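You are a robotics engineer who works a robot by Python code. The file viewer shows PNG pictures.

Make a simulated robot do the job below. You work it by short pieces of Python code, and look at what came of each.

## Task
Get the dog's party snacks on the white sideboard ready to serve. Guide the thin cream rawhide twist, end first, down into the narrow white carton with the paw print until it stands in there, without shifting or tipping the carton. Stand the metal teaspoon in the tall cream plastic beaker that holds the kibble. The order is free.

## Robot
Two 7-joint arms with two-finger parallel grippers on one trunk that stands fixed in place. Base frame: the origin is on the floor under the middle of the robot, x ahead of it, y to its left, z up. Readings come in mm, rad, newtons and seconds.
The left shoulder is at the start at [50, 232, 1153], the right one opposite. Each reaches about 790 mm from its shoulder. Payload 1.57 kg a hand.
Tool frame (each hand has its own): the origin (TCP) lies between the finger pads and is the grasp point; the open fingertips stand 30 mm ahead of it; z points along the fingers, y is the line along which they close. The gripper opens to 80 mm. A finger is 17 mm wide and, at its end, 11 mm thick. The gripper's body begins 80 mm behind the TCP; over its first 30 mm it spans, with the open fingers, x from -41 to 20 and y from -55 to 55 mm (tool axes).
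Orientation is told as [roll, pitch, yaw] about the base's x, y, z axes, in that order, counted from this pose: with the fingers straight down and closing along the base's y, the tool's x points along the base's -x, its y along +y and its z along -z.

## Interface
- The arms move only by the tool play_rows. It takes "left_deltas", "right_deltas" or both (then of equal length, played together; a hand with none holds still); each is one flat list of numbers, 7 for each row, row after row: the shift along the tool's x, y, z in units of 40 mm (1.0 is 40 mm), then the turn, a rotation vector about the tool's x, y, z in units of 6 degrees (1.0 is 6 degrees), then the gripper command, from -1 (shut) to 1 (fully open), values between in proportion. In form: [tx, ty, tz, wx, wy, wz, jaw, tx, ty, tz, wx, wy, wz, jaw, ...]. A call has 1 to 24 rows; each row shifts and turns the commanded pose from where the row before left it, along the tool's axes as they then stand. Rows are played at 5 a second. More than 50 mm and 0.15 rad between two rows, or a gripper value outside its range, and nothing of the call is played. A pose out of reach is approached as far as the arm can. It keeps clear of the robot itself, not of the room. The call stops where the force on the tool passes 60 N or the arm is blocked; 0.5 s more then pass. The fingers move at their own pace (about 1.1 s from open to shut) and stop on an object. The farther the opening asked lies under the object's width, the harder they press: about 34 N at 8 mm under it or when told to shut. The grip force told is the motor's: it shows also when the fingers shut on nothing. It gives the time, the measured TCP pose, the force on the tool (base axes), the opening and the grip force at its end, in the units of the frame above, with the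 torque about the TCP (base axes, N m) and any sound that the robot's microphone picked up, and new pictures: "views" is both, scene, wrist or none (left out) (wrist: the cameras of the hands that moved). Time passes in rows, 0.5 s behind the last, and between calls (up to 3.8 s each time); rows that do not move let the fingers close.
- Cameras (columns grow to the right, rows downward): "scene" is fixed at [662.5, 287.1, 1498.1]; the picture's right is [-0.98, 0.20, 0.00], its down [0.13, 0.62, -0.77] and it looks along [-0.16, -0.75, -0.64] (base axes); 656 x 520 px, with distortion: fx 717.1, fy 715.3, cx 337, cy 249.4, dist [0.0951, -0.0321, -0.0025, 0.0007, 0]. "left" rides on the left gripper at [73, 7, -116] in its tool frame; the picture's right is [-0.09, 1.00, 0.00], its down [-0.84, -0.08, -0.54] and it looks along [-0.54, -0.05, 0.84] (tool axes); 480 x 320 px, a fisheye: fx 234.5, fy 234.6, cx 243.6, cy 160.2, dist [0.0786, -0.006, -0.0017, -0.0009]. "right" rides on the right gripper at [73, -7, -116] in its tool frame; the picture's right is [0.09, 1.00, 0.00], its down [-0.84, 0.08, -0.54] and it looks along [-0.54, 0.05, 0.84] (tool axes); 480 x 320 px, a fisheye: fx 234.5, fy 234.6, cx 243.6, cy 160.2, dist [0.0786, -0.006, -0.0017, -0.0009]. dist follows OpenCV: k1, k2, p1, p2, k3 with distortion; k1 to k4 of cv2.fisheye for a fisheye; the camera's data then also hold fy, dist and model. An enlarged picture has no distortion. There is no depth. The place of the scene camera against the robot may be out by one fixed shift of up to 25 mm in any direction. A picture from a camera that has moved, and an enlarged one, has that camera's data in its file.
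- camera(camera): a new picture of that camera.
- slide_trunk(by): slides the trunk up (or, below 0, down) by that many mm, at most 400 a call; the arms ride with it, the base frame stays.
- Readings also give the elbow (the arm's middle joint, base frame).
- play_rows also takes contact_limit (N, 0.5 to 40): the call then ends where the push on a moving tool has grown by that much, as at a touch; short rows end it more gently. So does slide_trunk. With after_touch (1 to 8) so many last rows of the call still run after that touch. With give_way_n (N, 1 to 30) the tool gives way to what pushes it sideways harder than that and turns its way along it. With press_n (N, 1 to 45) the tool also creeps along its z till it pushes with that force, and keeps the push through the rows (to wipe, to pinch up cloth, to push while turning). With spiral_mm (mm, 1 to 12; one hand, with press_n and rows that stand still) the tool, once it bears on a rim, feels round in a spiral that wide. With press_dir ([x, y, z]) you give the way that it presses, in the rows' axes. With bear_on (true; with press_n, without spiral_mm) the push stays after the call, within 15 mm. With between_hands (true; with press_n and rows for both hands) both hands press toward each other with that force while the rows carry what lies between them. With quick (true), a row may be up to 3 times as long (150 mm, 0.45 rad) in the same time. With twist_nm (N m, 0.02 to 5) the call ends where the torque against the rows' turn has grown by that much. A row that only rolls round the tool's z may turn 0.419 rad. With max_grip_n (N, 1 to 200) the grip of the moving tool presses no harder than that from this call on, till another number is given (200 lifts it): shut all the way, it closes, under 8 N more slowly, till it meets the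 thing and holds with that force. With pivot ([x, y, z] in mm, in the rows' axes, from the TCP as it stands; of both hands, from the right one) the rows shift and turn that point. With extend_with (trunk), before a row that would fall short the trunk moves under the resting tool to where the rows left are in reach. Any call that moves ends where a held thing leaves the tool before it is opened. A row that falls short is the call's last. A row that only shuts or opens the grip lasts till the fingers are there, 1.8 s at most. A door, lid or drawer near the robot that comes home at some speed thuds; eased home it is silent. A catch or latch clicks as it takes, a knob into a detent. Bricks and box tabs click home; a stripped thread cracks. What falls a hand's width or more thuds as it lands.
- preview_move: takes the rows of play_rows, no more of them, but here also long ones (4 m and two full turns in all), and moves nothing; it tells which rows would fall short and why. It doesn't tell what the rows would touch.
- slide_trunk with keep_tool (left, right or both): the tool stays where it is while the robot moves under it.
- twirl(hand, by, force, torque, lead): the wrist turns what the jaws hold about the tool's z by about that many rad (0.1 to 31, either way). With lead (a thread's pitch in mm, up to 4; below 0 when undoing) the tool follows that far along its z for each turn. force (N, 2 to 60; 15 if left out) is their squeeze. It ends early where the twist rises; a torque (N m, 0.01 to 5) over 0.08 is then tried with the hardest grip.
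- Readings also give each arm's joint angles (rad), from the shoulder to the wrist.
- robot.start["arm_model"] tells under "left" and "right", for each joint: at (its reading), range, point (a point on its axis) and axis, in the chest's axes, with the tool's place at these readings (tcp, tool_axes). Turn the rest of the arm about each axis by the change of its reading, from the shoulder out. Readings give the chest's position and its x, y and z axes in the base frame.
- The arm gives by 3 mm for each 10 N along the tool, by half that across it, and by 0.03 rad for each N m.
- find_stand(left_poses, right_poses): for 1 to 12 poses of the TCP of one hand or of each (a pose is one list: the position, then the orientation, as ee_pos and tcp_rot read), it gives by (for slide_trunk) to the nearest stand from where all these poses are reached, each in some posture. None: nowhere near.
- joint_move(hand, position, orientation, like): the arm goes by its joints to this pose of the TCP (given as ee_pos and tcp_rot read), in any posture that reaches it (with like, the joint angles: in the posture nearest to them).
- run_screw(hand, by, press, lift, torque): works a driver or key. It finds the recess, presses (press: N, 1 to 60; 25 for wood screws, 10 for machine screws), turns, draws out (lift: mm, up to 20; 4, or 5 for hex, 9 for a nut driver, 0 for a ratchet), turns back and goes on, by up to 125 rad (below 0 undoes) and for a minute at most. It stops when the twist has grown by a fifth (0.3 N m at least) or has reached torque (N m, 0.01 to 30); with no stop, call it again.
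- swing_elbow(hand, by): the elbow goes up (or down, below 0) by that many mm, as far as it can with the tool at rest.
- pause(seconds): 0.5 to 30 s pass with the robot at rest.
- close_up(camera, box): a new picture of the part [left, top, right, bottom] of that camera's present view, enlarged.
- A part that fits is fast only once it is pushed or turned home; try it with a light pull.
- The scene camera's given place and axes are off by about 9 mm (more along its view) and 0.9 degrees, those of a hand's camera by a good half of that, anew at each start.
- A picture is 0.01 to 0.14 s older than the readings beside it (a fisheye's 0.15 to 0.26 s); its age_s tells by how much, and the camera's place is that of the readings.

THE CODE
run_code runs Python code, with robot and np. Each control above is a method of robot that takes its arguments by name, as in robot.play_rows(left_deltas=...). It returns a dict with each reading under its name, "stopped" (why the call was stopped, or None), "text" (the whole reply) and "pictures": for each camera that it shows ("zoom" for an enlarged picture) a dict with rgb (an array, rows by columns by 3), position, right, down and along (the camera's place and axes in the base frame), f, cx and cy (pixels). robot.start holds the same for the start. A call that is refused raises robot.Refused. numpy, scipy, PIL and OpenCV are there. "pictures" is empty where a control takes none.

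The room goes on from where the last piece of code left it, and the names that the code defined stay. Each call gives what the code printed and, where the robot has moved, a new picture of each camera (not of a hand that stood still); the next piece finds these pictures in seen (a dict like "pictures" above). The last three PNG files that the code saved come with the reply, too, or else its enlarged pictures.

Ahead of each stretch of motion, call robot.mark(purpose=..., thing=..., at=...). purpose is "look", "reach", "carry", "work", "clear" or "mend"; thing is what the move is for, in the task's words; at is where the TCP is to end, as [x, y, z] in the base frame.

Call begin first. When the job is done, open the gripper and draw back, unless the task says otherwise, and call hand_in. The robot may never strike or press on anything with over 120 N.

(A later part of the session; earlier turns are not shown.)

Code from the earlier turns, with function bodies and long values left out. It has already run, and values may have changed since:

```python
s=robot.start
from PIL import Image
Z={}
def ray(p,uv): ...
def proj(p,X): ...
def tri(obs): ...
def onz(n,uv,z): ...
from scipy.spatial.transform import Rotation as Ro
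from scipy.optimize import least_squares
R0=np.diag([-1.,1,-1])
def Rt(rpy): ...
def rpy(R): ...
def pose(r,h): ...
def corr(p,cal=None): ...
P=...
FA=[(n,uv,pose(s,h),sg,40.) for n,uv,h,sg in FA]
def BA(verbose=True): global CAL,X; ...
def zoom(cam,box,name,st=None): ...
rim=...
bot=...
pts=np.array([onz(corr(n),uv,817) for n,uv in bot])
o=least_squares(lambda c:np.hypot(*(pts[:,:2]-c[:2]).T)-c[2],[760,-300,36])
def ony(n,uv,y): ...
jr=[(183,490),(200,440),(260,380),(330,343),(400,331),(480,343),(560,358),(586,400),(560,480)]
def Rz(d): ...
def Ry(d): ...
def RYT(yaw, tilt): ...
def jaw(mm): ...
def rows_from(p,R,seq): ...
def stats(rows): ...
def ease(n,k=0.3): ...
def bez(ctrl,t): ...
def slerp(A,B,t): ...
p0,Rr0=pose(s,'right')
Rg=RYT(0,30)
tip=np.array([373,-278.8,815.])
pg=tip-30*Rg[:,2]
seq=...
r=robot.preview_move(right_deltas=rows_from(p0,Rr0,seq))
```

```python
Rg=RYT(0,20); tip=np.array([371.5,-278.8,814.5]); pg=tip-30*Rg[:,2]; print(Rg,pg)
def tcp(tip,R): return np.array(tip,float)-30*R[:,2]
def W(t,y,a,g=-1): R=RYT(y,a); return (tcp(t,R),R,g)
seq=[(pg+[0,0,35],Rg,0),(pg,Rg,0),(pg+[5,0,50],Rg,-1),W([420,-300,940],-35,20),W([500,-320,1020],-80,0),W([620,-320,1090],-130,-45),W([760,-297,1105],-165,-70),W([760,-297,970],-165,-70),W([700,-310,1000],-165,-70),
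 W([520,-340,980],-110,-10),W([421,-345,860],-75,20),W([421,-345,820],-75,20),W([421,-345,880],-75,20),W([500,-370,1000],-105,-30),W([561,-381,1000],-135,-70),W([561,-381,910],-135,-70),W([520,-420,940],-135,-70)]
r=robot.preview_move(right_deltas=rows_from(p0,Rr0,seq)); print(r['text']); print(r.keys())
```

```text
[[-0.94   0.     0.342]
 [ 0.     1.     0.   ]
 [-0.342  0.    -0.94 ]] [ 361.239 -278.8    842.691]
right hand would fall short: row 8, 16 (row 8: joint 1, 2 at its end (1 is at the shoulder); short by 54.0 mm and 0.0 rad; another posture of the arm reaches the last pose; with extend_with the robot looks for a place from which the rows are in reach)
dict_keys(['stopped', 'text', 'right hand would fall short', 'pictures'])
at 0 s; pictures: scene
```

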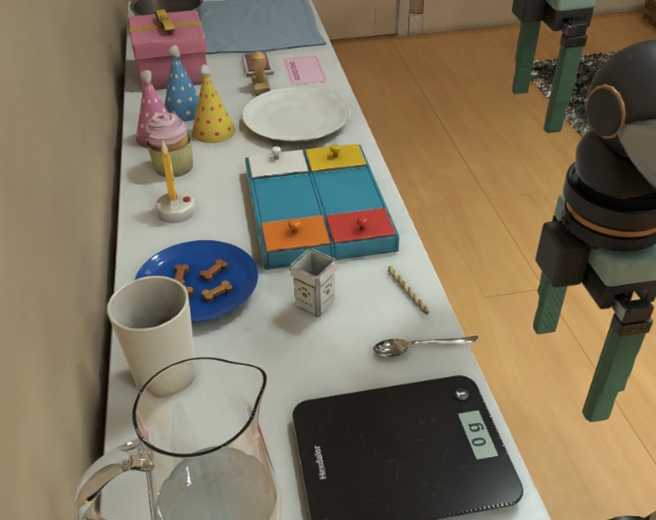

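```python
AM=s['arm_model']
def fk(q,h='right',chest=None):
    m=AM[h]; T=np.eye(4); pts=[];axs=[]
    ch=np.array(s['chest position'] if chest is None else chest)
    for i in range(7):
        p=np.array(m['point'][i]);a=np.array(m['axis'][i]);a=a/np.linalg.norm(a)
        pts.append(T[:3,:3]@p+T[:3,3]+ch);axs.append(T[:3,:3]@a)
        Rr=Ro.from_rotvec(a*(q[i]-m['at'][i])).as_matrix();Ti=np.eye(4);Ti[:3,:3]=Rr;Ti[:3,3]=p-Rr@p;T=T@Ti
    return T[:3,:3]@np.array(m['tcp'])+T[:3,3]+ch,T[:3,:3]@np.array(m['tool_axes']).T,np.array(pts),np.array(axs)
def ik(q,p,R,h='right',chest=None):
    q=np.array(q,float)
    for it in range(30):
        pp,RR,pts,axs=fk(q,h,chest)
        e=np.r_[(p-pp)/300,Ro.from_matrix(R@RR.T).as_rotvec()]
        if np.linalg.norm(e)<1e-4:break
        J=np.vstack([np.cross(axs,pp-pts).T/300,axs.T])
        q+=J.T@np.linalg.solve(J@J.T+1e-4*np.eye(6),e)
    return q
def simu(q,p,R,seq,n=10,h='right',chest=None):
    for i,(p2,R2,g) in enumerate(seq):
        for t in np.arange(1,n+1)/n: q=ik(q,p+(p2-p)*t,slerp(R,R2,t),h,chest)
        p,R=p2,R2; f=fk(q,h,chest); print(i+1,q.round(2),'elbow',f[2][3].round(),'wrist',f[2][5].round())
    return q
simu(s['right_joint angles'],p0,Rr0,seq)
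for yb in (-140,-150,-180,-195,-210):
    sq=[(pg+[0,0,35],Rg,0),(pg,Rg,0),(pg+[5,0,50],Rg,-1),W([420,-300,940],yb*.2,20),W([500,-320,1020],yb*.5,0),W([620,-320,1090],yb*.8,-45),W([760,-297,1105],yb,-70),W([760,-297,1040],yb,-70),W([760,-297,970],yb,-70)]
    print(yb,robot.preview_move(right_deltas=rows_from(p0,Rr0,sq))['text'])
```

```text
1 [-0.84  2.11  0.36  2.37 -2.14  0.85 -1.71] elbow [ 179. -481. 1244.] wrist [ 289. -279. 1075.]
2 [-1.01  2.13  0.4   2.32 -2.29  0.82 -1.61] elbow [ 198. -477. 1225.] wrist [ 289. -279. 1040.]
3 [-0.77  2.11  0.36  2.37 -2.06  0.85 -1.76] elbow [ 174. -480. 1253.] wrist [ 294. -279. 1090.]
4 [-0.69  2.28  0.55  2.18 -1.64  1.1  -1.39] elbow [ 191. -448. 1297.] wrist [ 353. -253. 1165.]
5 [-0.83  2.44  0.71  1.39 -0.97  1.39 -1.35] elbow [ 233. -412. 1299.] wrist [ 500. -320. 1260.]
6 [-0.99  2.27  0.89  1.06 -0.52  1.06 -0.99] elbow [ 225. -447. 1252.] wrist [ 511. -450. 1260.]
7 [-1.07  2.48  0.7   1.15 -0.5   0.07 -0.48] elbow [ 269. -401. 1256.] wrist [ 542. -355. 1187.]
8 [-1.52  2.41  1.07  1.08 -0.67 -0.05 -0.62] elbow [ 282. -414. 1156.] wrist [ 542. -355. 1052.]
9 [-1.19  2.27  0.72  1.46 -0.53 -0.19 -0.65] elbow [ 241. -448. 1213.] wrist [ 482. -368. 1082.]
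10 [-0.85  2.42  0.51  1.32 -0.74  1.17 -1.08] elbow [ 233. -418. 1291.] wrist [ 506. -379. 1216.]
11 [-0.83  2.69  0.21  1.95 -1.42  0.77 -0.79] elbow [ 261. -356. 1319.] wrist [ 400. -266. 1085.]
12 [-0.96  2.73  0.2   1.91 -1.51  0.7  -0.69] elbow [ 283. -347. 1293.] wrist [ 400. -266. 1045.]
13 [-0.77  2.68  0.22  1.97 -1.37  0.81 -0.84] elbow [ 250. -360. 1330.] wrist [ 400. -266. 1105.]
14 [-0.82  2.16  0.53  1.25 -0.54  1.25 -1.44] elbow [ 188. -470. 1258.] wrist [ 469. -486. 1208.]
15 [-1.14  1.81  0.78  1.38  0.03  0.76 -1.71] elbow [ 133. -514. 1175.] wrist [ 402. -540. 1082.]
16 [-1.51  1.91  0.87  1.24  0.35  0.8  -2.07] elbow [ 165. -503. 1147.] wrist [ 402. -540.  992.]
17 [-1.34  1.74  0.81  1.31  0.14  0.87 -1.94] elbow [ 115. -519. 1155.] wrist [ 361. -579. 1022.]
-140 right hand would fall short: row 7, 8, 9 (row 7: joint 1, 2 at its end (1 is at the shoulder); short by 88.0 mm and 0.419 rad; the last pose is in reach with the trunk moved by -50.0 mm; with extend_with the robot looks for a place from which the rows are in reach)
-150 right hand would fall short: row 8, 9 (row 8: joint 1, 2 at its end (1 is at the shoulder); short by 34.0 mm and 0.0 rad; another posture of the arm reaches the last pose; with extend_with the robot looks for a place from which the rows are in reach)
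-180 right hand would fall short: row 7, 9 (row 7: joint 2 at its end (1 is at the shoulder); short by 41.0 mm and 0.227 rad; another posture of the arm reaches the last pose; with extend_with the robot looks for a place from which the rows are in reach)
-195 right hand would fall short: row 7, 8, 9 (row 7: joint 1, 2 at its end (1 is at the shoulder); short by 6.0 mm and 0.035 rad; another posture of the arm reaches the last pose; with extend_with the robot looks for a place from which the rows are in reach)
-210 right hand would fall short: row 7, 8, 9 (row 7: joint 1, 2 at its end (1 is at the shoulder); short by 34.0 mm and 0.192 rad; another posture of the arm reaches the last pose; with extend_with the robot looks for a place from which the rows are in reach)
at 0 s; pictures: scene
```

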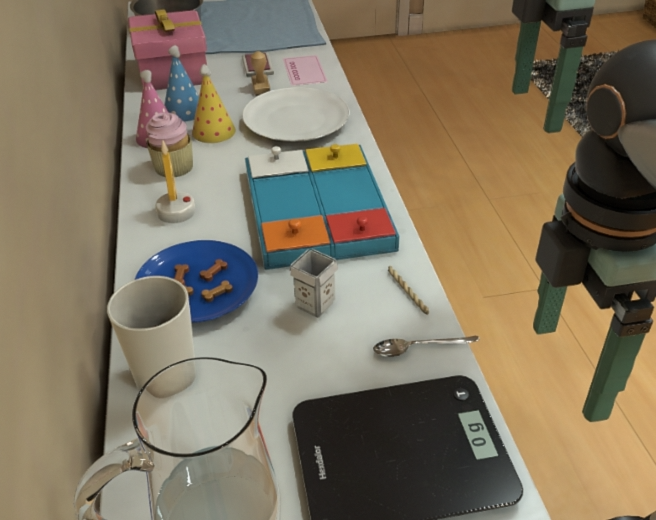

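```python
def job(yb,yc,a=20,at=20):
    Rg=RYT(0,a);pg=tcp(tip,Rg)
    return [(pg+[0,0,35],Rg,0),(pg,Rg,0),(pg+[5,0,50],Rg,-1),W([420,-300,940],yb*.2,a),W([500,-320,1020],yb*.5,0),W([620,-320,1090],yb*.8,-45),W([760,-297,1105],yb,a-90),W([760,-297,965],yb,a-90),W([700,-310,1000],yb,a-90),
 W([520,-340,980],-110,-10),W([421,-345,860],-75,at),W([421,-345,820],-75,at),W([421,-345,880],-75,at),W([500,-370,1000],(yc-75)/2,-30),W([561,-381,1000],yc,at-90),W([561,-381,905],yc,at-90),W([520,-420,940],yc,at-90)]
for d in (100,140,180):
  for yb,yc,a,at in [(-165,-135,20,20),(-150,-135,20,25),(-150,-120,25,30),(-160,-150,25,30)]:
    sq=[(p+[0,0,d],R,g) for p,R,g in job(yb,yc,a,at)]
    print(d,yb,yc,a,at,robot.preview_move(right_deltas=rows_from(p0,Rr0,sq))['text'][:170])
```

```text
100 -165 -135 20 20 every row is in reach
100 -150 -135 20 25 right hand would fall short: row 8 (row 8: joint 1, 2 at its end (1 is at the shoulder); short by 11.0 mm and 0.0 rad; another posture of the arm reaches the last pose; w
100 -150 -120 25 30 right hand would fall short: row 7, 8 (row 7: joint 1, 2 at its end (1 is at the shoulder); short by 11.0 mm and 0.035 rad; another posture of the arm reaches the last po
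100 -160 -150 25 30 every row is in reach
140 -165 -135 20 20 every row is in reach
140 -150 -135 20 25 right hand would fall short: row 6, 7 (row 6: joint 2 at its end (1 is at the shoulder); short by 72.0 mm and 0.611 rad; another posture of the arm reaches the last pose;
140 -150 -120 25 30 right hand would fall short: row 6, 7 (row 6: joint 2 at its end (1 is at the shoulder); short by 72.0 mm and 0.611 rad; another posture of the arm reaches the last pose;
140 -160 -150 25 30 every row is in reach
180 -165 -135 20 20 right hand would fall short: row 6 (row 6: joint 2, 6 at its end (1 is at the shoulder); short by 110.0 mm and 0.995 rad; another posture of the arm reaches the last pose
180 -150 -135 20 25 right hand would fall short: row 6, 7, 8 (row 6: joint 2, 6 at its end (1 is at the shoulder); short by 120.0 mm and 1.03 rad; another posture of the arm reaches the last
180 -150 -120 25 30 right hand would fall short: row 6, 7, 8 (row 6: joint 2, 6 at its end (1 is at the shoulder); short by 120.0 mm and 1.03 rad; another posture of the arm reaches the last
180 -160 -150 25 30 right hand would fall short: row 6, 7 (row 6: joint 2, 6 at its end (1 is at the shoulder); short by 116.0 mm and 1.047 rad; another posture of the arm reaches the last p
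at 0 s; pictures: scene
```

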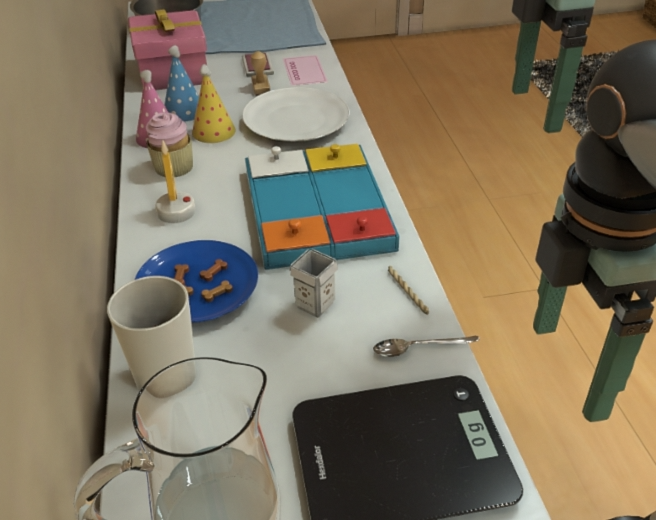

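```python
def path(ctrl,Ra,Rb,n,g0,g1=None,k=0.25,rot=(0,1)):
    out=[]
    for t in ease(n,k):
        R=slerp(Ra,Rb,np.clip((t-rot[0])/(rot[1]-rot[0]),0,1)); out.append((tcp(bez(ctrl,t),R),R,g0 if g1 is None else g0+(g1-g0)*min(1,t*1.3)))
    return out
def job2(yb,yc,a,at,n=5):
    Rg=RYT(0,a);pg=tcp(tip,Rg);Rb=RYT(yb,a-90);Rw=RYT(-75,at);Rc=RYT(yc,at-90)
    sq=[(pg+[0,0,35],Rg,0),(pg,Rg,0),(pg+[5,0,40],Rg,-1)]
    sq+=path([tip+[5,0,40],[410,-279,1020],[560,-290,1110],[760,-297,1105]],Rg,Rb,5,-1)
    sq+=[W([760,-297,965],yb,a-90),W([715,-309,985],yb,a-90)]
    sq+=path([[715,-309,985],[600,-330,1010],[430,-340,960],[421,-345,860]],Rb,Rw,4,-1)
    sq+=[W([421,-345,820],-75,at),W([421,-345,860],-75,at)]
    sq+=path([[421,-345,860],[425,-345,980],[480,-360,1020],[561,-381,1005]],Rw,Rc,4,-1)
    sq+=[W([561,-381,905],yc,at-90),W([520,-420,940],yc,at-90)]
    return sq
for d in (100,120,140):
  for yb,yc,a,at in [(-165,-140,20,20),(-170,-140,22,25),(-160,-140,22,25),(-175,-150,25,25)]:
    sq=[(p+[0,0,d],R,g) for p,R,g in job2(yb,yc,a,at)]
    print(d,yb,yc,a,at,robot.preview_move(right_deltas=rows_from(p0,Rr0,sq))['text'][:170])
```

```text
100 -165 -140 20 20 every row is in reach
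100 -170 -140 22 25 every row is in reach
100 -160 -140 22 25 every row is in reach
100 -175 -150 25 25 every row is in reach
120 -165 -140 20 20 every row is in reach
120 -170 -140 22 25 every row is in reach
120 -160 -140 22 25 every row is in reach
120 -175 -150 25 25 every row is in reach
140 -165 -140 20 20 every row is in reach
140 -170 -140 22 25 every row is in reach
140 -160 -140 22 25 every row is in reach
140 -175 -150 25 25 every row is in reach
at 0 s; pictures: scene
```

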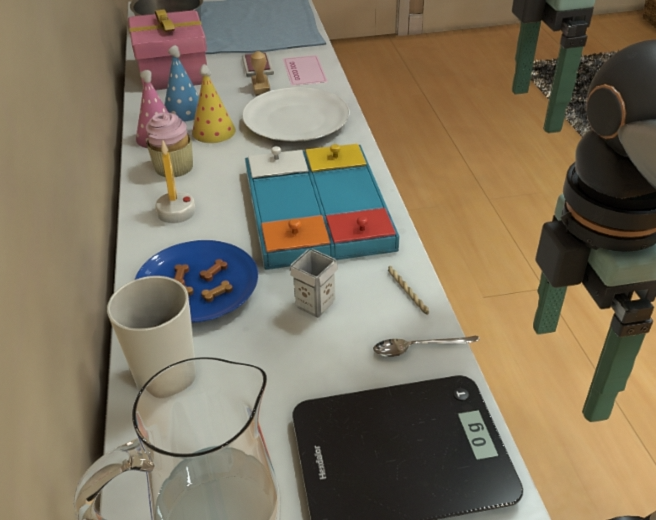

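```python
a_sp=22; Rg=RYT(0,a_sp); tip=np.array([371.5,-278.8,814.5]); pg=tcp(tip,Rg)
robot.mark(purpose='reach',thing='metal teaspoon',at=[float(v) for v in pg])
r=robot.slide_trunk(by=-120); print(r['text']); st1=r
zoom('right',[185,90,335,240],'r2')
p,R=pose(r,'right'); t0=p+30*R[:,2]
pre=tip+[-4,0,32]
seq=path([t0,t0+[45,60,-25],pre+[0,0,40],pre],R,Rg,9,1,jaw(30),k=0.35)
rows=rows_from(p,R,seq); print(stats(rows))
pv=robot.preview_move(right_deltas=rows)['text']; print(pv)
if pv.startswith('every'):
    r=robot.play_rows(right_deltas=rows); print(r['text']); cmd=seq[-1]; print(cmd[0],rpy(cmd[1]))
    zoom('right',[170,100,320,250],'r3'); zoom('scene',[400,260,520,370],'s3')
```

```text
time: 2.0
left_ee_pos: [410.3, -30.8, 965.0]
left_tcp_rot: [-0.001, 0.0, 0.0]
left_force: [-0.8, 0.6, -0.4]
left_moment: [0.02, 0.0, -0.01]
left_grip_width: 80.1
left_gripper_force: 0.0
left_joint angles: [1.864, 0.087, -1.459, 1.405, -1.3, 1.749, -1.784]
left_elbow: [331.7, 238.0, 1116.6]
right_ee_pos: [302.7, -364.9, 1006.3]
right_tcp_rot: [0.0, 0.001, 0.0]
right_force: [-0.3, 0.2, -0.4]
right_moment: [0.04, 0.01, -0.02]
right_grip_width: 79.9
right_gripper_force: 0.0
right_joint angles: [0.091, 1.977, 0.342, 2.03, -1.007, 1.747, -2.58]
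right_elbow: [57.5, -499.8, 1156.1]
trunk travel left (down, up): [-201.0, 242.0]
chest position: [0.5, 0.4, 1031.0]
chest axes: [[1.0, 0.0, 0.0], [0.0, 1.0, 0.0], [0.0, 0.0, 1.0]]
(9, np.float64(28.6), np.float64(0.057))
every row is in reach
time: 4.3
left_ee_pos: [410.2, -30.9, 964.6]
left_tcp_rot: [-0.001, 0.0, 0.0]
left_force: [-0.2, 0.8, -0.6]
left_moment: [-0.02, 0.01, -0.01]
left_grip_width: 80.1
left_gripper_force: 0.1
left_joint angles: [1.864, 0.087, -1.459, 1.407, -1.302, 1.749, -1.782]
left_elbow: [331.7, 238.0, 1116.6]
right_ee_pos: [355.5, -277.9, 872.6]
right_tcp_rot: [0.0, -0.381, 0.005]
right_force: [-0.1, 0.1, 0.9]
right_moment: [0.0, 0.0, 0.01]
right_grip_width: 30.2
right_gripper_force: 0.1
right_joint angles: [-0.284, 2.07, 0.297, 2.445, -1.637, 1.002, -2.016]
right_elbow: [111.6, -488.9, 1165.7]
right joints allow a turn about the tool's z of: [4.887, -0.873]
trunk travel left (down, up): [-201.0, 242.0]
chest position: [0.5, 0.3, 1031.0]
chest axes: [[1.0, 0.0, 0.0], [0.0, 1.0, 0.0001], [0.0, -0.0001, 1.0]]
[ 356.262 -278.8    874.316] [ 0.    -0.384  0.   ]
at 4 s; pictures: scene, right, left, r2.png, r3.png, s3.png
```

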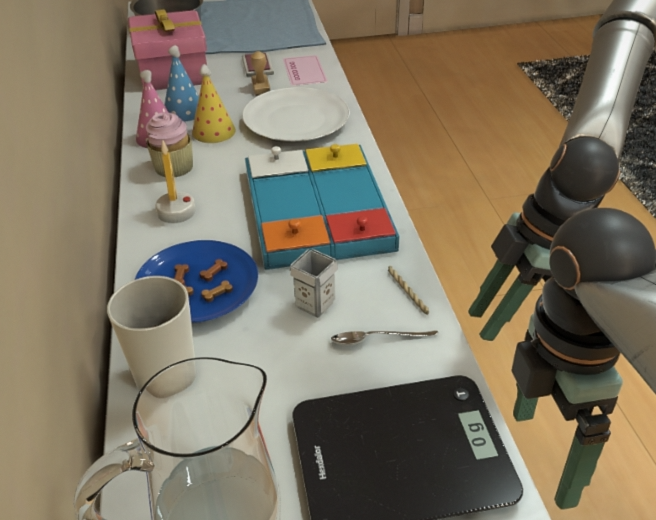

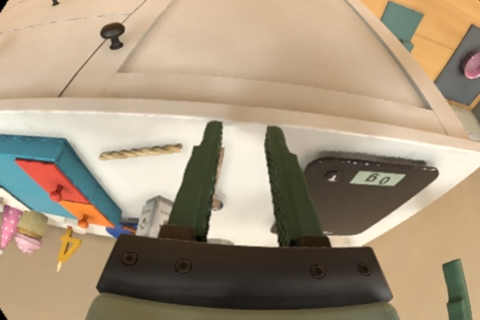

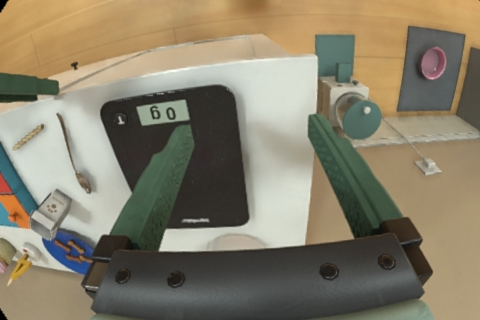

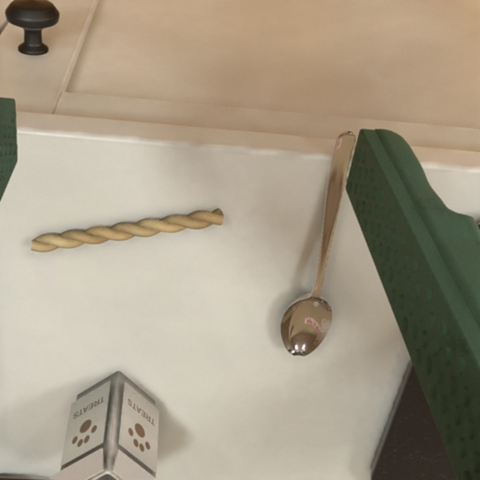

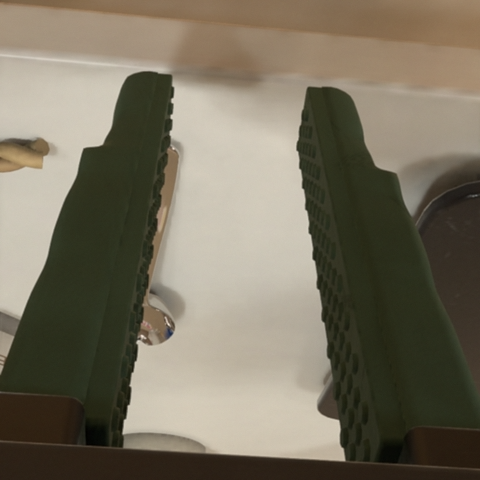

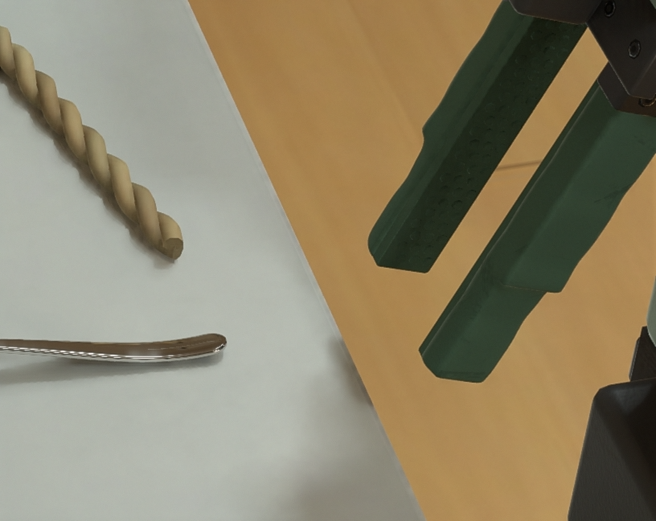

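```python
st2=r
zoom('scene',[325,290,445,385],'s4'); zoom('left',[5,100,115,210],'l4'); zoom('right',[90,110,230,240],'r4')
```

```text
at 4 s; pictures: s4.png, l4.png, r4.png
```

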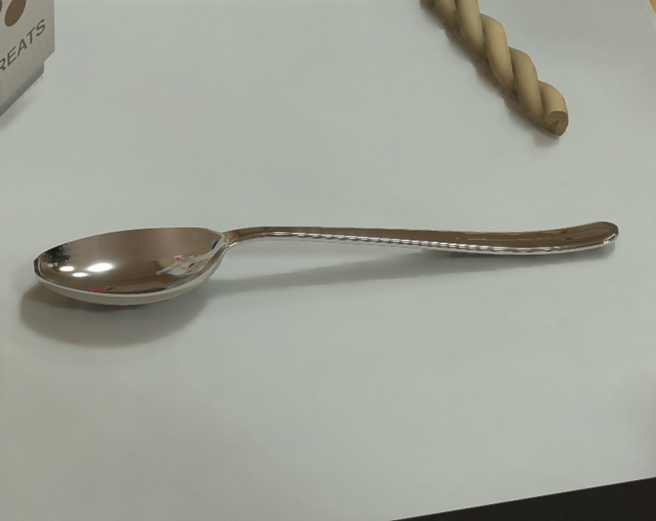

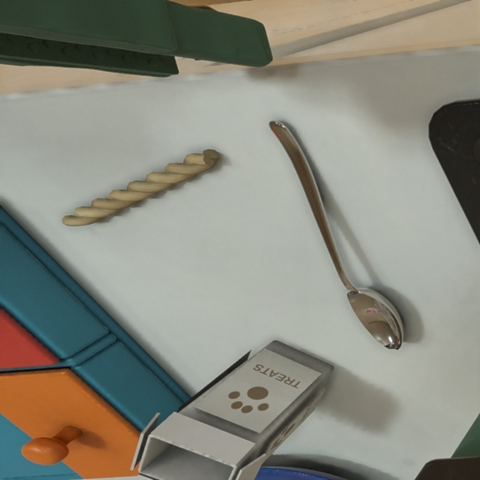

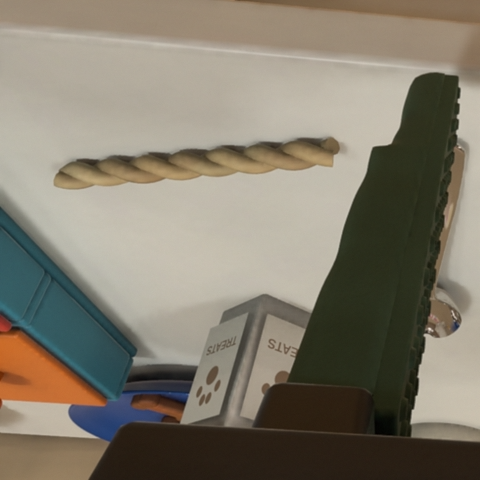

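```python
P['twA']=[('stw',(196,116)),('r1',(73,167)),('l1',(153,227)),('r2',(32,245)),('r4',(55,176)),('l4',(66,220))]
P['twB']=[('stw',(436,406)),('r1',(249,138)),('l1',(258,180)),('r2',(222,216)),('r4',(335,153)),('l4',(211,157))]
P['sph']=[('ssp',(635,207)),('rsp',(266,43)),('l1',(299,95)),('r2',(348,131))]
P['spb']=[('ssp',(31,268)),('rsp',(189,453)),('l1',(376,282)),('r2',(298,356))]
P['c_nb']+=[('r2',(118,371)),('r4',(265,294)),('l4',(274,341))]
P['c_pyb']+=[('l4',(333,366))]
P['ko']+=[('l4',(44,451))]
P['sph2']=[('s4',(619,233)),('l4',(274,122)),('r3',(172,140))]
P['spb2']=[('s4',(35,266)),('l4',(393,348))]
P['spn2']=[('s4',(228,239)),('l4',(352,291))]
pr=pose(st2,'right')
FA+=[('s3',(378,266),pr,(-1,-1),15.1),('s3',(427,272),pr,(1,-1),15.1),('s3',(419,350),pr,(-1,1),15.1),('r3',(172,74),pr,(1,-1),15.5),('r3',(307,87),pr,(1,1),15.5)]
BA()
zoom('scene',[325,290,445,385],'s5')
print(np.abs(Z['s5']['rgb'].astype(float)-Z['s4']['rgb']).mean())
zoom('scene',[375,295,455,360],'s6');zoom('left',[45,105,95,160],'l6')
```

```text
{'scene': array([  5.714,   9.859, -24.069,  -0.006,  -0.013,   0.004]), 'right': array([ 0.316,  1.021, -4.114, -0.003,  0.002, -0.004]), 'left': array([-3.218,  3.434,  2.213, -0.008, -0.005,  0.   ])} 7.8606402712643595 [0.3, 0.7, 1.3, 1.2, 0.6, 1.3, 0.2, 0.2, 1.4, 1.6, 0.6, 0.8, 0.1, 0.2, 1.4, 1.3, 1.4, 1.2, 0.8]
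twA [ 445.1 -431.9  824.8] [1.0, 0.6, 0.2, 0.2, 1.0, 0.9]
twB [ 419.1 -334.5  823. ] [0.0, 0.3, 0.3, 0.5, 0.3, 1.4]
sph [ 366.9 -279.5  819. ] [1.8, 0.3, 0.7, 0.3]
spb [ 505.6 -279.4  828.8] [1.1, 0.5, 1.5, 0.0]
spn [ 457.7 -278.1  832.6] [0.2, 0.4, 0.3]
c_near [ 534.7 -382.2  894.7] [0.5, 0.1, 0.1]
c_py [ 561.6 -355.3  894.7] [0.5, 0.3, 0.2]
c_far [ 588.8 -382.8  894.9] [0.7, 0.4, 0.3]
c_my [ 561.  -409.7  894.5] [0.4, 0.5, 0.4]
c_nb [ 538.2 -382.5  819.1] [1.0, 0.1, 0.3, 0.4, 0.0, 1.6]
c_pyb [ 562.5 -357.5  820.2] [0.2, 0.4, 0.3]
paw [ 546.7 -367.1  856.2] [0.2, 0.0, 0.1]
T [ 424.7 -183.6  840.1] [0.3, 0.3, 0.2]
d1 [ 413.  -159.   836.6] [1.0, 0.2, 0.3]
d2 [413.2 -98.3 836.2] [0.9, 0.6, 0.9]
d3 [436.6 -99.2 837.3] [0.7, 0.3, 0.2]
d4 [ 436.5 -159.2  837.7] [0.7, 0.3, 0.3]
kw [ 569.1 -706.4  869.3] [0.4, 0.2, 0.5]
ky [ 472.7 -693.2  868.1] [0.1, 0.0]
ko [ 569.  -505.5  868.4] [0.2, 0.9, 0.3, 2.0]
kr [ 472.3 -490.8  868.2] [0.1, 0.1]
y1 [ 427.2 -722.3  854.1] [0.2, 0.1]
y2 [ 518.8 -661.   851. ] [0.7, 0.5, 0.6]
w1 [ 615.6 -662.8  851.9] [0.5, 0.4, 0.5]
o1 [ 616.  -472.7  851.2] [0.4, 0.2, 0.3]
corner [382.2  49.5 817.1] [0.5, 0.3]
sph2 [ 409.2 -295.4  820.8] [5.7, 2.1, 0.2]
spb2 [ 552.5 -313.1  819.3] [3.3, 0.5]
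spn2 [ 506.3 -311.9  821.6] [2.0, 0.4]
0.7992564330633709
at 4 s; pictures: s5.png, s6.png, l6.png
```

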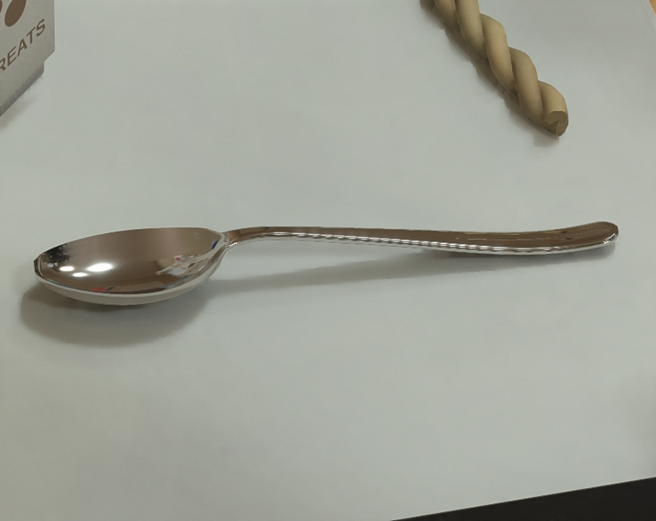

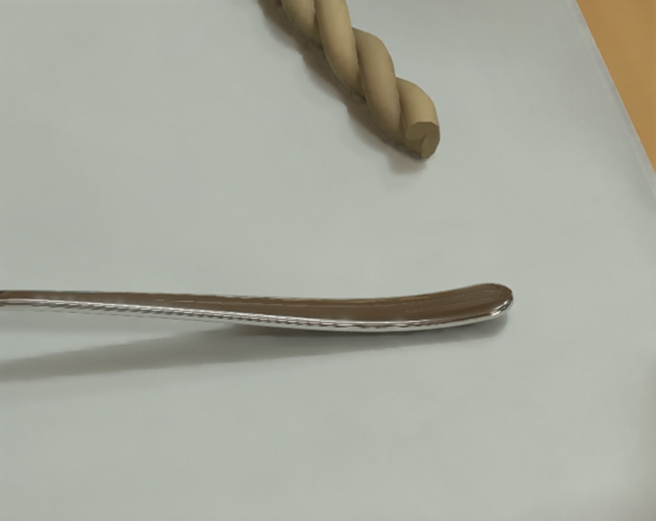

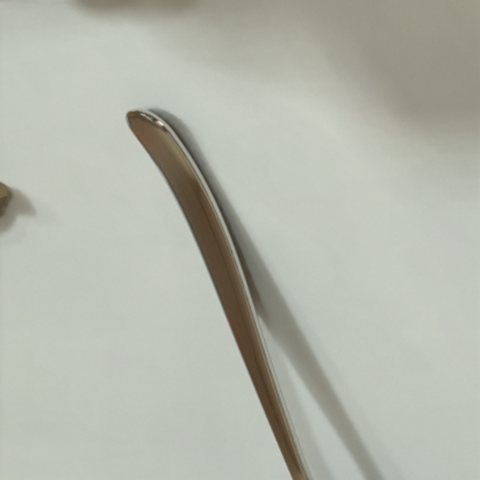

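```python
r=robot.pause(seconds=1.0); st3=r; print(r['text'])
zoom('scene',[315,285,455,390],'s4'); zoom('left',[15,100,115,210],'l4b'); zoom('right',[170,100,320,250],'r3b')
```

```text
time: 5.3
left_ee_pos: [410.2, -30.8, 964.5]
left_tcp_rot: [-0.001, 0.0, 0.0]
left_force: [-0.8, 0.2, -0.1]
left_mean force: [-0.18, -0.06, 0.05]
left_moment: [-0.01, 0.04, 0.0]
left_grip_width: 80.1
left_gripper_force: 0.1
left_joint angles: [1.864, 0.087, -1.459, 1.407, -1.302, 1.749, -1.782]
left_elbow: [331.7, 238.0, 1116.6]
right_ee_pos: [355.7, -278.0, 873.0]
right_tcp_rot: [0.0, -0.381, 0.005]
right_force: [0.2, 1.1, 0.2]
right_mean force: [-0.02, -0.13, 0.22]
right_moment: [0.03, 0.01, 0.02]
right_grip_width: 30.2
right_gripper_force: 0.1
right_joint angles: [-0.284, 2.07, 0.298, 2.443, -1.635, 1.002, -2.016]
right_elbow: [111.6, -488.9, 1165.7]
trunk travel left (down, up): [-201.0, 242.0]
chest position: [0.5, 0.4, 1031.0]
chest axes: [[1.0, 0.0, 0.0], [0.0, 1.0, 0.0], [0.0, 0.0, 1.0]]
at 5 s; pictures: scene, s4.png, l4b.png, r3b.png
```

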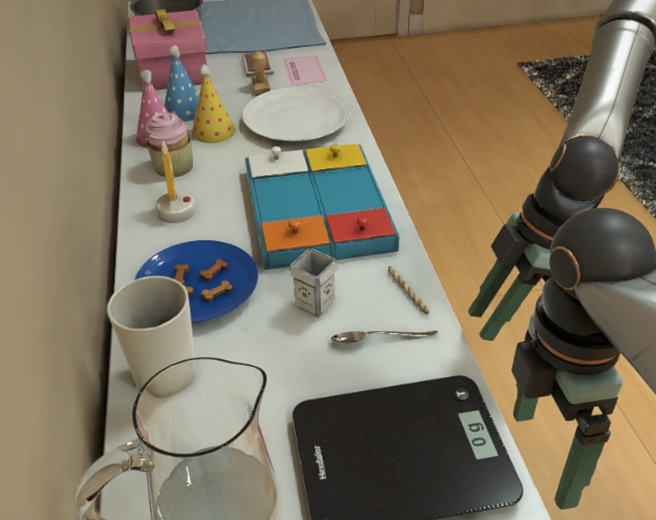

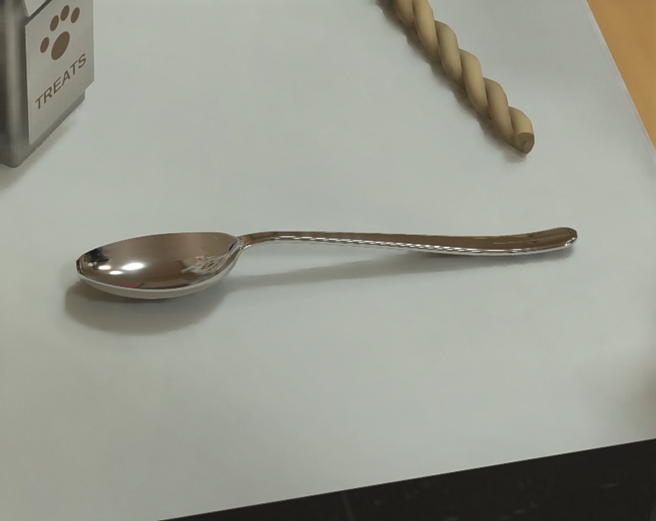

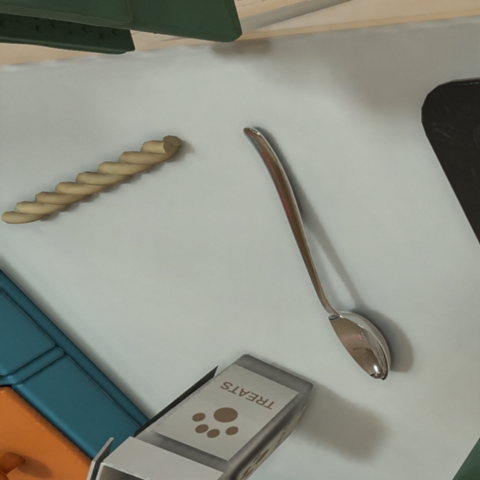

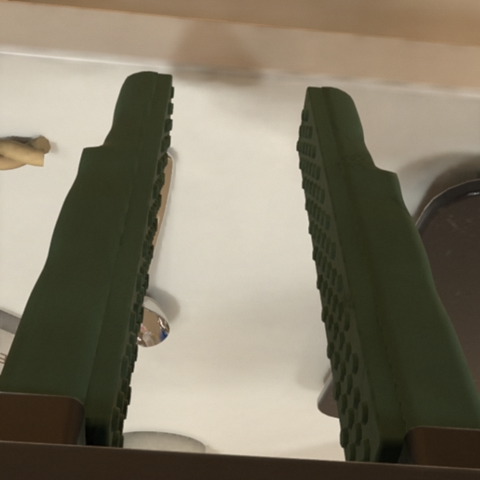

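```python
P['sph2']=[('s4',(577,236)),('l4b',(248,127))]
P['spb2']=[('s4',(77,265)),('l4b',(379,378))]
P['spn2']=[('s4',(244,241)),('l4b',(333,314))]
P['twA']=[('stw',(196,116)),('r1',(73,167)),('l1',(153,227)),('r2',(32,245)),('l4',(66,220))]
P['twB']=[('stw',(436,406)),('r1',(249,138)),('l1',(258,180)),('r2',(222,216)),('r3b',(45,152)),('l4b',(172,145))]
P['c_nb']=[o for o in P['c_nb'] if o[0]!='r4']
BA()
zoom('scene',[375,295,455,360],'s6');zoom('left',[45,105,95,160],'l6');zoom('left',[0,60,70,130],'l7')
```

```text
{'scene': array([  6.871,   9.298, -24.389,  -0.006,  -0.015,   0.006]), 'right': array([ 0.613,  1.039, -4.886, -0.004,  0.001, -0.003]), 'left': array([-2.931,  2.8  ,  2.608, -0.012, -0.006,  0.001])} 7.869422601791809 [0.5, 0.9, 1.5, 1.3, 0.6, 1.3, 0.1, 0.1, 1.6, 1.8, 0.4, 0.7, 0.1, 0.2, 1.9, 1.9, 1.8, 1.2, 0.7]
twA [ 445.6 -432.   824.9] [0.9, 0.2, 0.3, 0.2, 0.4]
twB [ 419.6 -334.7  822.5] [0.4, 0.4, 0.2, 0.3, 0.3, 1.3]
sph [ 367.3 -279.4  818.9] [1.6, 0.3, 0.8, 0.3]
spb [ 506.1 -279.6  829. ] [1.2, 0.5, 1.6, 0.1]
spn [ 458.3 -278.2  832.6] [0.2, 0.4, 0.3]
c_near [ 535.1 -382.7  894.8] [0.4, 0.2, 0.1]
c_py [ 562.  -355.7  895. ] [0.5, 0.2, 0.1]
c_far [ 589.2 -383.4  895.1] [0.6, 0.3, 0.2]
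c_my [ 561.4 -410.3  894.6] [0.4, 0.5, 0.3]
c_nb [ 538.7 -383.   819.2] [0.9, 0.1, 0.2, 0.3, 1.3]
c_pyb [ 563.1 -358.2  820.1] [0.1, 0.3, 0.2]
paw [ 547.2 -367.6  856.3] [0.1, 0.0, 0.0]
T [ 425.3 -183.5  840.2] [0.2, 0.3, 0.2]
d1 [ 413.6 -158.9  836.7] [0.9, 0.2, 0.3]
d2 [413.9 -98.2 836.5] [0.9, 0.5, 0.9]
d3 [437.3 -99.1 837.6] [0.7, 0.3, 0.2]
d4 [ 437.1 -159.2  837.8] [0.6, 0.3, 0.3]
kw [ 569.4 -707.9  869.2] [0.5, 0.2, 0.5]
ky [ 472.9 -694.8  867.6] [0.1, 0.0]
ko [ 569.4 -506.3  868.5] [0.2, 0.9, 0.3, 1.7]
kr [ 472.6 -491.5  867.9] [0.2, 0.1]
y1 [ 427.3 -724.1  853.3] [0.1, 0.0]
y2 [ 519.1 -662.4  850.7] [0.6, 0.5, 0.6]
w1 [ 616.  -664.2  852. ] [0.6, 0.3, 0.5]
o1 [ 616.5 -473.6  851.4] [0.4, 0.2, 0.3]
corner [383.   49.2 817.9] [0.7, 0.3]
sph2 [ 416.  -295.9  823.4] [0.3, 0.1]
spb2 [ 554.4 -307.9  829.6] [0.7, 0.2]
spn2 [ 508.5 -304.8  832.7] [0.3, 0.1]
at 5 s; pictures: s6.png, l6.png, l7.png
```

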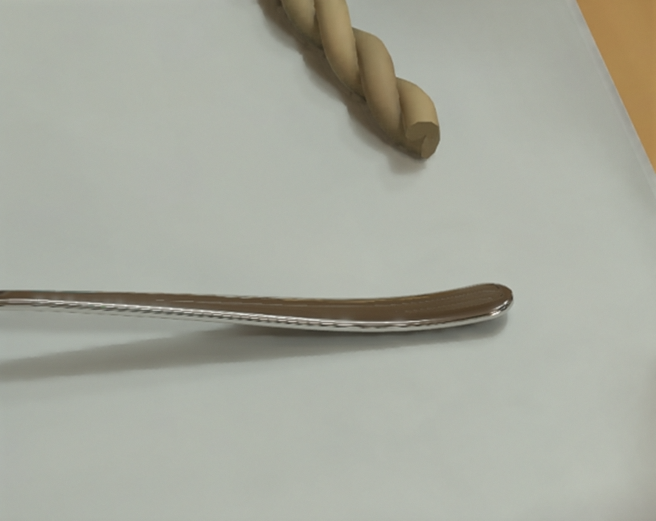

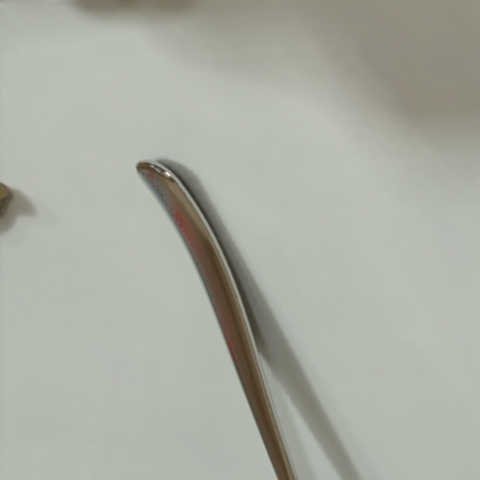

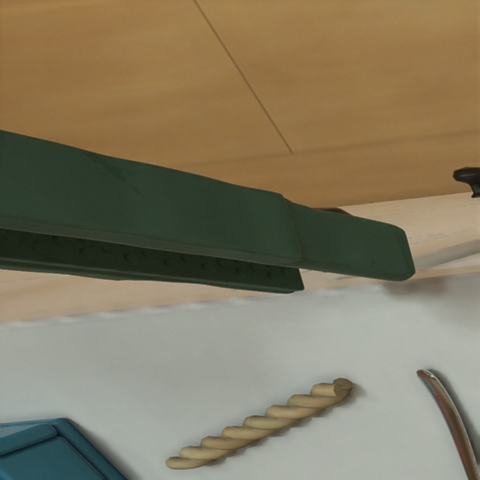

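```python
from scipy.ndimage import gaussian_filter
def centre_col(n,u,v0,v1):
    im=Z[n]['rgb'].astype(float); col=im[v0:v1,u]; return col
# hand-read centre lines
sl=[(505,300),(470,305),(430,311),(390,313),(340,313),(290,311),(240,309),(180,306),(120,303),(60,301),(5,300)]
ll=np.array([(145,165),(165,185),(183,208),(199,238),(212,270),(223,300),(236,335),(249,372),(262,410),(275,445),(287,478)],float)
tt=np.linspace(0,len(ll)-1,600); LL=np.stack([np.interp(tt,np.arange(len(ll)),ll[:,i]) for i in (0,1)],1)
cs,cl=corr('s6'),corr('l6')
for uv in sl:
    best=min((tri([(cs,uv),(cl,w)]) for w in LL[::2]),key=lambda t:t[1][0]); print(best[0].round(1),best[1],round(np.linalg.norm(best[0]-X['sph2']),1))
p,R=pose(st3,'right')
for a in (15,18,20):
  for yb,tb in ((-165,a-90),(-170,a-90),(-165,a-82),(-175,a-82)):
    Rg=RYT(-5,a); tp=np.array([460,-299.5,822.]);Rb=RYT(yb,tb)
    sq=[W(tp+[0,0,10],-5,a),W(tp,-5,a),W(tp+[0,0,40],-5,a)]+path([tp+[0,0,40],[470,-290,1020],[580,-290,1080],[760,-297,1065]],Rg,Rb,8,-1)+[W([760,-297,935],yb,tb),W([715,-309,985],yb,tb)]
    print(a,yb,tb,robot.preview_move(right_deltas=rows_from(p,R,sq))['text'][:170])
```

```text
[ 417.4 -295.6  824.2] [0.0, 0.0] 1.6
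[ 421.4 -300.4  819. ] [0.0, 0.0] 8.3
[ 426.5 -304.9  814. ] [0.0, 0.0] 16.7
[ 430.7 -312.2  806.9] [0.0, 0.0] 27.5
[ 435.1 -324.5  795.1] [0.0, 0.0] 44.5
[ 438.9 -339.1  781.2] [0.0, 0.0] 64.6
[ 443.  -354.4  766.8] [0.0, 0.0] 85.8
[ 447.7 -374.5  747.8] [0.0, 0.0] 113.6
[ 452.8 -395.5  728. ] [0.0, 0.0] 142.8
[ 458.5 -416.5  708.1] [0.0, 0.0] 172.2
[ 464.4 -435.4  690.1] [0.0, 0.0] 199.0
15 -165 -75 every row is in reach
15 -170 -75 right hand would fall short: row 12 (row 12: joint 1, 5 at its end (1 is at the shoulder); short by 34.0 mm and 0.017 rad; another posture of the arm reaches the last pos
15 -165 -67 every row is in reach
15 -175 -67 every row is in reach
18 -165 -72 every row is in reach
18 -170 -72 right hand would fall short: row 12 (row 12: joint 1, 5 at its end (1 is at the shoulder); short by 12.0 mm and 0.0 rad; another posture of the arm reaches the last pose;
18 -165 -64 every row is in reach
18 -175 -64 every row is in reach
20 -165 -70 every row is in reach
20 -170 -70 every row is in reach
20 -165 -62 every row is in reach
20 -175 -62 every row is in reach
at 5 s; pictures: scene
```

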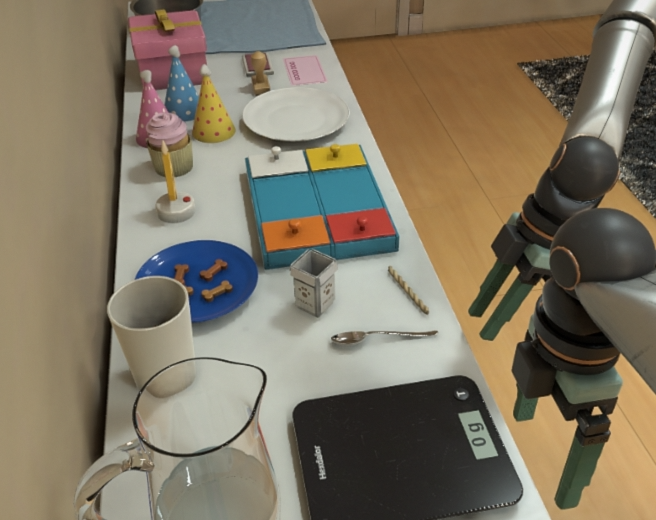

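```python
a_sp=16; Rg=RYT(-5,a_sp); tip=np.array([461.5,-300.0,822.]); pg=tcp(tip,Rg)
robot.mark(purpose='reach',thing='metal teaspoon',at=[float(v) for v in pg])
def go(seq,base=None,**kw):
    global r,cmd
    p,R=pose(r,'right') if base is None else base[:2]
    rows=rows_from(p,R,seq); print(stats(rows))
    pv=robot.preview_move(right_deltas=rows)['text']
    if not pv.startswith('every'): raise RuntimeError(pv)
    r=robot.play_rows(right_deltas=rows,**kw); cmd=seq[-1]
    print('\n'.join(l for l in r['text'].split('\n') if not l.startswith(('left','chest axes'))))
    p,R=pose(r,'right'); print('stopped',r['stopped'],'cmd',cmd[0],rpy(cmd[1]),'tip',p+30*R[:,2])
t0=cmd[0]+30*cmd[1][:,2]; pre=tip+[0,0,12]
go(path([t0,t0+[35,-12,4],pre+[-12,1,18],pre],cmd[1],Rg,6,jaw(30),k=0.4),base=cmd)
st4=r
zoom('right',[190,100,300,210],'r5'); zoom('scene',[330,275,450,370],'s7'); zoom('left',[30,105,110,200],'l8')
```

```text
(6, np.float64(27.2), np.float64(0.032))
time: 6.8
right_ee_pos: [452.7, -300.8, 862.1]
right_tcp_rot: [0.004, -0.283, -0.083]
right_force: [0.2, 0.6, 0.9]
right_moment: [0.0, 0.01, 0.0]
right_grip_width: 30.2
right_gripper_force: 0.0
right_joint angles: [-0.637, 2.285, 0.469, 1.979, -1.375, 0.92, -2.234]
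right_elbow: [183.4, -449.8, 1180.2]
right joints allow a turn about the tool's z of: [5.236, -0.698]
trunk travel left (down, up): [-201.0, 242.0]
chest position: [0.5, 0.4, 1031.0]
stopped None cmd [ 453.262 -299.279  862.838] [ 0.    -0.279 -0.087] tip [ 461.058 -301.375  833.294]
at 7 s; pictures: scene, right, r5.png, s7.png, l8.png
```

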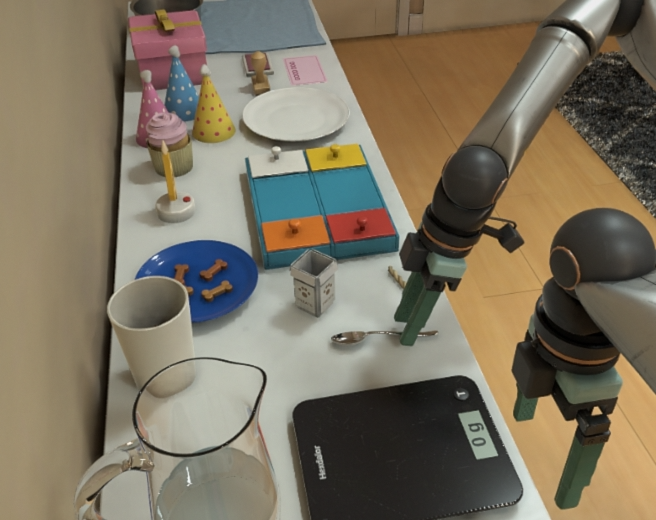

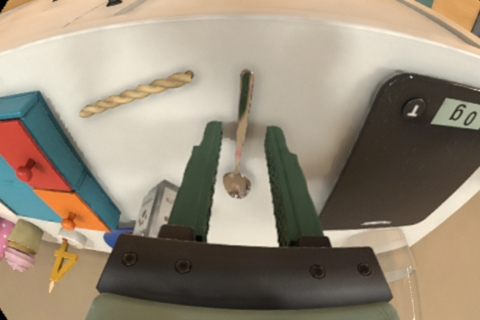

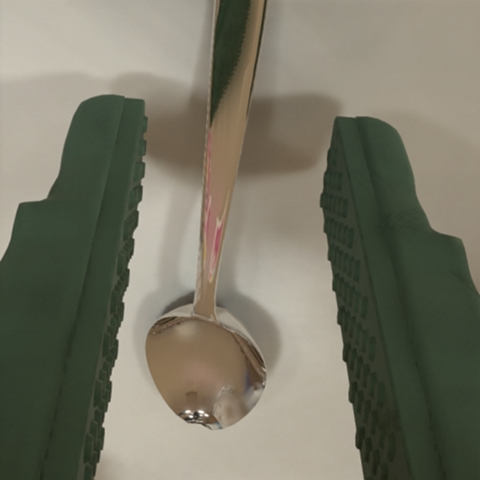

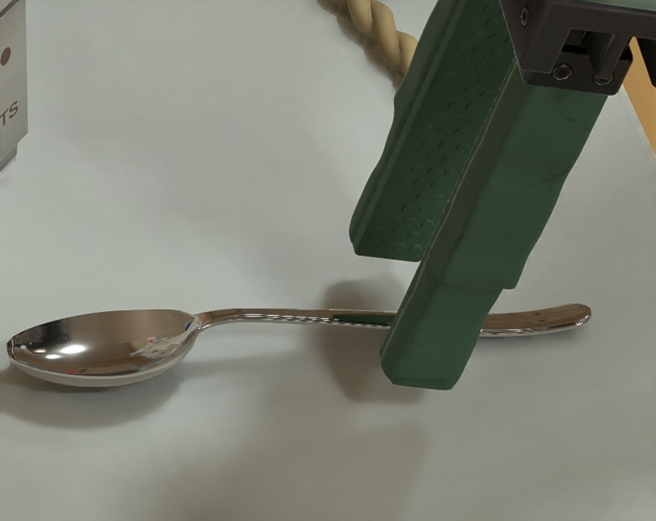

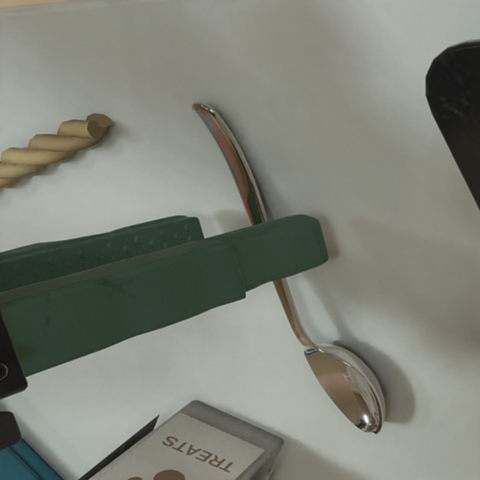

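```python
pr=pose(st4,'right')
FA+=[('s7',(357,253),pr,(-1,-1),15.1),('s7',(380,357),pr,(-1,1),15.1),('l8',(198,218),pr,(1,-1),15.1)]
P['spn2']+=[('r5',(204,315))]; P['spb2']+=[('r5',(204,428))]
zoom('right',[60,50,280,140],'r6')
BA()
cs,cr=corr('s7'),corr('r5')
rl=np.array([(240,0),(236,50),(230,100),(223,150),(216,200),(210,250),(206,295)],float)
tt=np.linspace(0,len(rl)-1,300); LL=np.stack([np.interp(tt,np.arange(len(rl)),rl[:,i]) for i in (0,1)],1)
p,R=pr; tc=p+30*R[:,2]
for uv in [(495,324),(390,320),(360,319),(330,317),(290,316),(250,314)]:
    best=min((tri([(cs,uv),(cr,w)]) for w in LL),key=lambda t:t[1][0]); print(best[0].round(1),best[1],(Rz(5)@(best[0]-tc)).round(1))
print('finger',tri([(cs,(357,253)),(cr,(143,176))]),p+R@[-7.9,-15.1,30])
```

```text
{'scene': array([  6.487,  10.122, -23.313,  -0.005,  -0.014,   0.007]), 'right': array([ 0.924,  1.568, -5.685, -0.002, -0.   , -0.001]), 'left': array([-2.88 ,  2.834,  2.292, -0.011, -0.008,  0.003])} 7.877687824239601 [1.0, 1.4, 1.9, 1.3, 0.6, 1.3, 0.1, 0.1, 2.0, 2.1, 0.7, 0.9, 0.1, 0.2, 1.5, 1.6, 1.2, 1.1, 0.5, 0.2, 2.8, 0.7]
twA [ 444.7 -432.2  825.4] [0.9, 0.2, 0.4, 0.1, 0.3]
twB [ 418.8 -334.9  822.9] [0.5, 0.3, 0.3, 0.1, 0.2, 1.2]
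sph [ 366.7 -279.5  819.4] [1.5, 0.3, 0.7, 0.3]
spb [ 505.4 -280.   829.5] [1.1, 0.5, 1.7, 0.1]
spn [ 457.6 -278.5  833. ] [0.1, 0.4, 0.4]
c_near [ 534.2 -383.1  895.2] [0.5, 0.2, 0.2]
c_py [ 561.2 -356.2  895.3] [0.5, 0.2, 0.2]
c_far [ 588.3 -383.9  895.4] [0.6, 0.3, 0.2]
c_my [ 560.5 -410.7  894.9] [0.3, 0.4, 0.3]
c_nb [ 537.8 -383.4  819.6] [0.9, 0.0, 0.3, 0.2, 1.3]
c_pyb [ 562.2 -358.7  820.4] [0.1, 0.3, 0.2]
paw [ 546.3 -368.   856.6] [0.1, 0.0, 0.1]
T [ 424.8 -183.7  840.6] [0.2, 0.3, 0.3]
d1 [ 413.1 -159.1  837.1] [0.8, 0.2, 0.3]
d2 [413.5 -98.5 836.9] [0.9, 0.5, 0.9]
d3 [436.9 -99.4 837.9] [0.6, 0.3, 0.2]
d4 [ 436.7 -159.5  838.2] [0.6, 0.3, 0.4]
kw [ 568.  -708.4  869.6] [0.5, 0.2, 0.6]
ky [ 471.6 -695.2  868.1] [0.1, 0.0]
ko [ 568.3 -506.8  868.8] [0.2, 0.9, 0.3, 1.7]
kr [ 471.6 -492.1  868.1] [0.2, 0.1]
y1 [ 426.  -724.5  853.8] [0.1, 0.0]
y2 [ 517.8 -662.8  851.1] [0.6, 0.5, 0.6]
w1 [ 614.6 -664.8  852.3] [0.6, 0.3, 0.5]
o1 [ 615.4 -474.1  851.7] [0.4, 0.2, 0.4]
corner [382.8  49.  818.3] [0.7, 0.3]
sph2 [ 415.3 -296.3  823.6] [0.4, 0.1]
spb2 [ 553.6 -308.3  829.6] [0.9, 0.2, 0.1]
spn2 [ 508.2 -307.6  830.4] [1.0, 1.2, 0.3]
[ 437.5 -301.1  820.9] [0.2, 0.2] [-23.5  -1.7 -12.4]
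[ 462.7 -303.4  825.3] [0.0, 0.0] [ 1.8 -1.9 -8. ]
[ 469.8 -304.2  826.3] [0.0, 0.0] [ 9.  -2.1 -7. ]
[ 476.9 -305.1  827.7] [0.0, 0.0] [16.1 -2.3 -5.6]
[ 486.4 -306.   829.2] [0.0, 0.0] [25.7 -2.4 -4.1]
[ 496.  -306.7  831.2] [0.0, 0.0] [35.3 -2.3 -2.1]
finger (array([ 466.551, -318.168,  832.889]), [0.9, 0.9]) [ 467.383 -317.053  835.442]
at 7 s; pictures: r6.png
```

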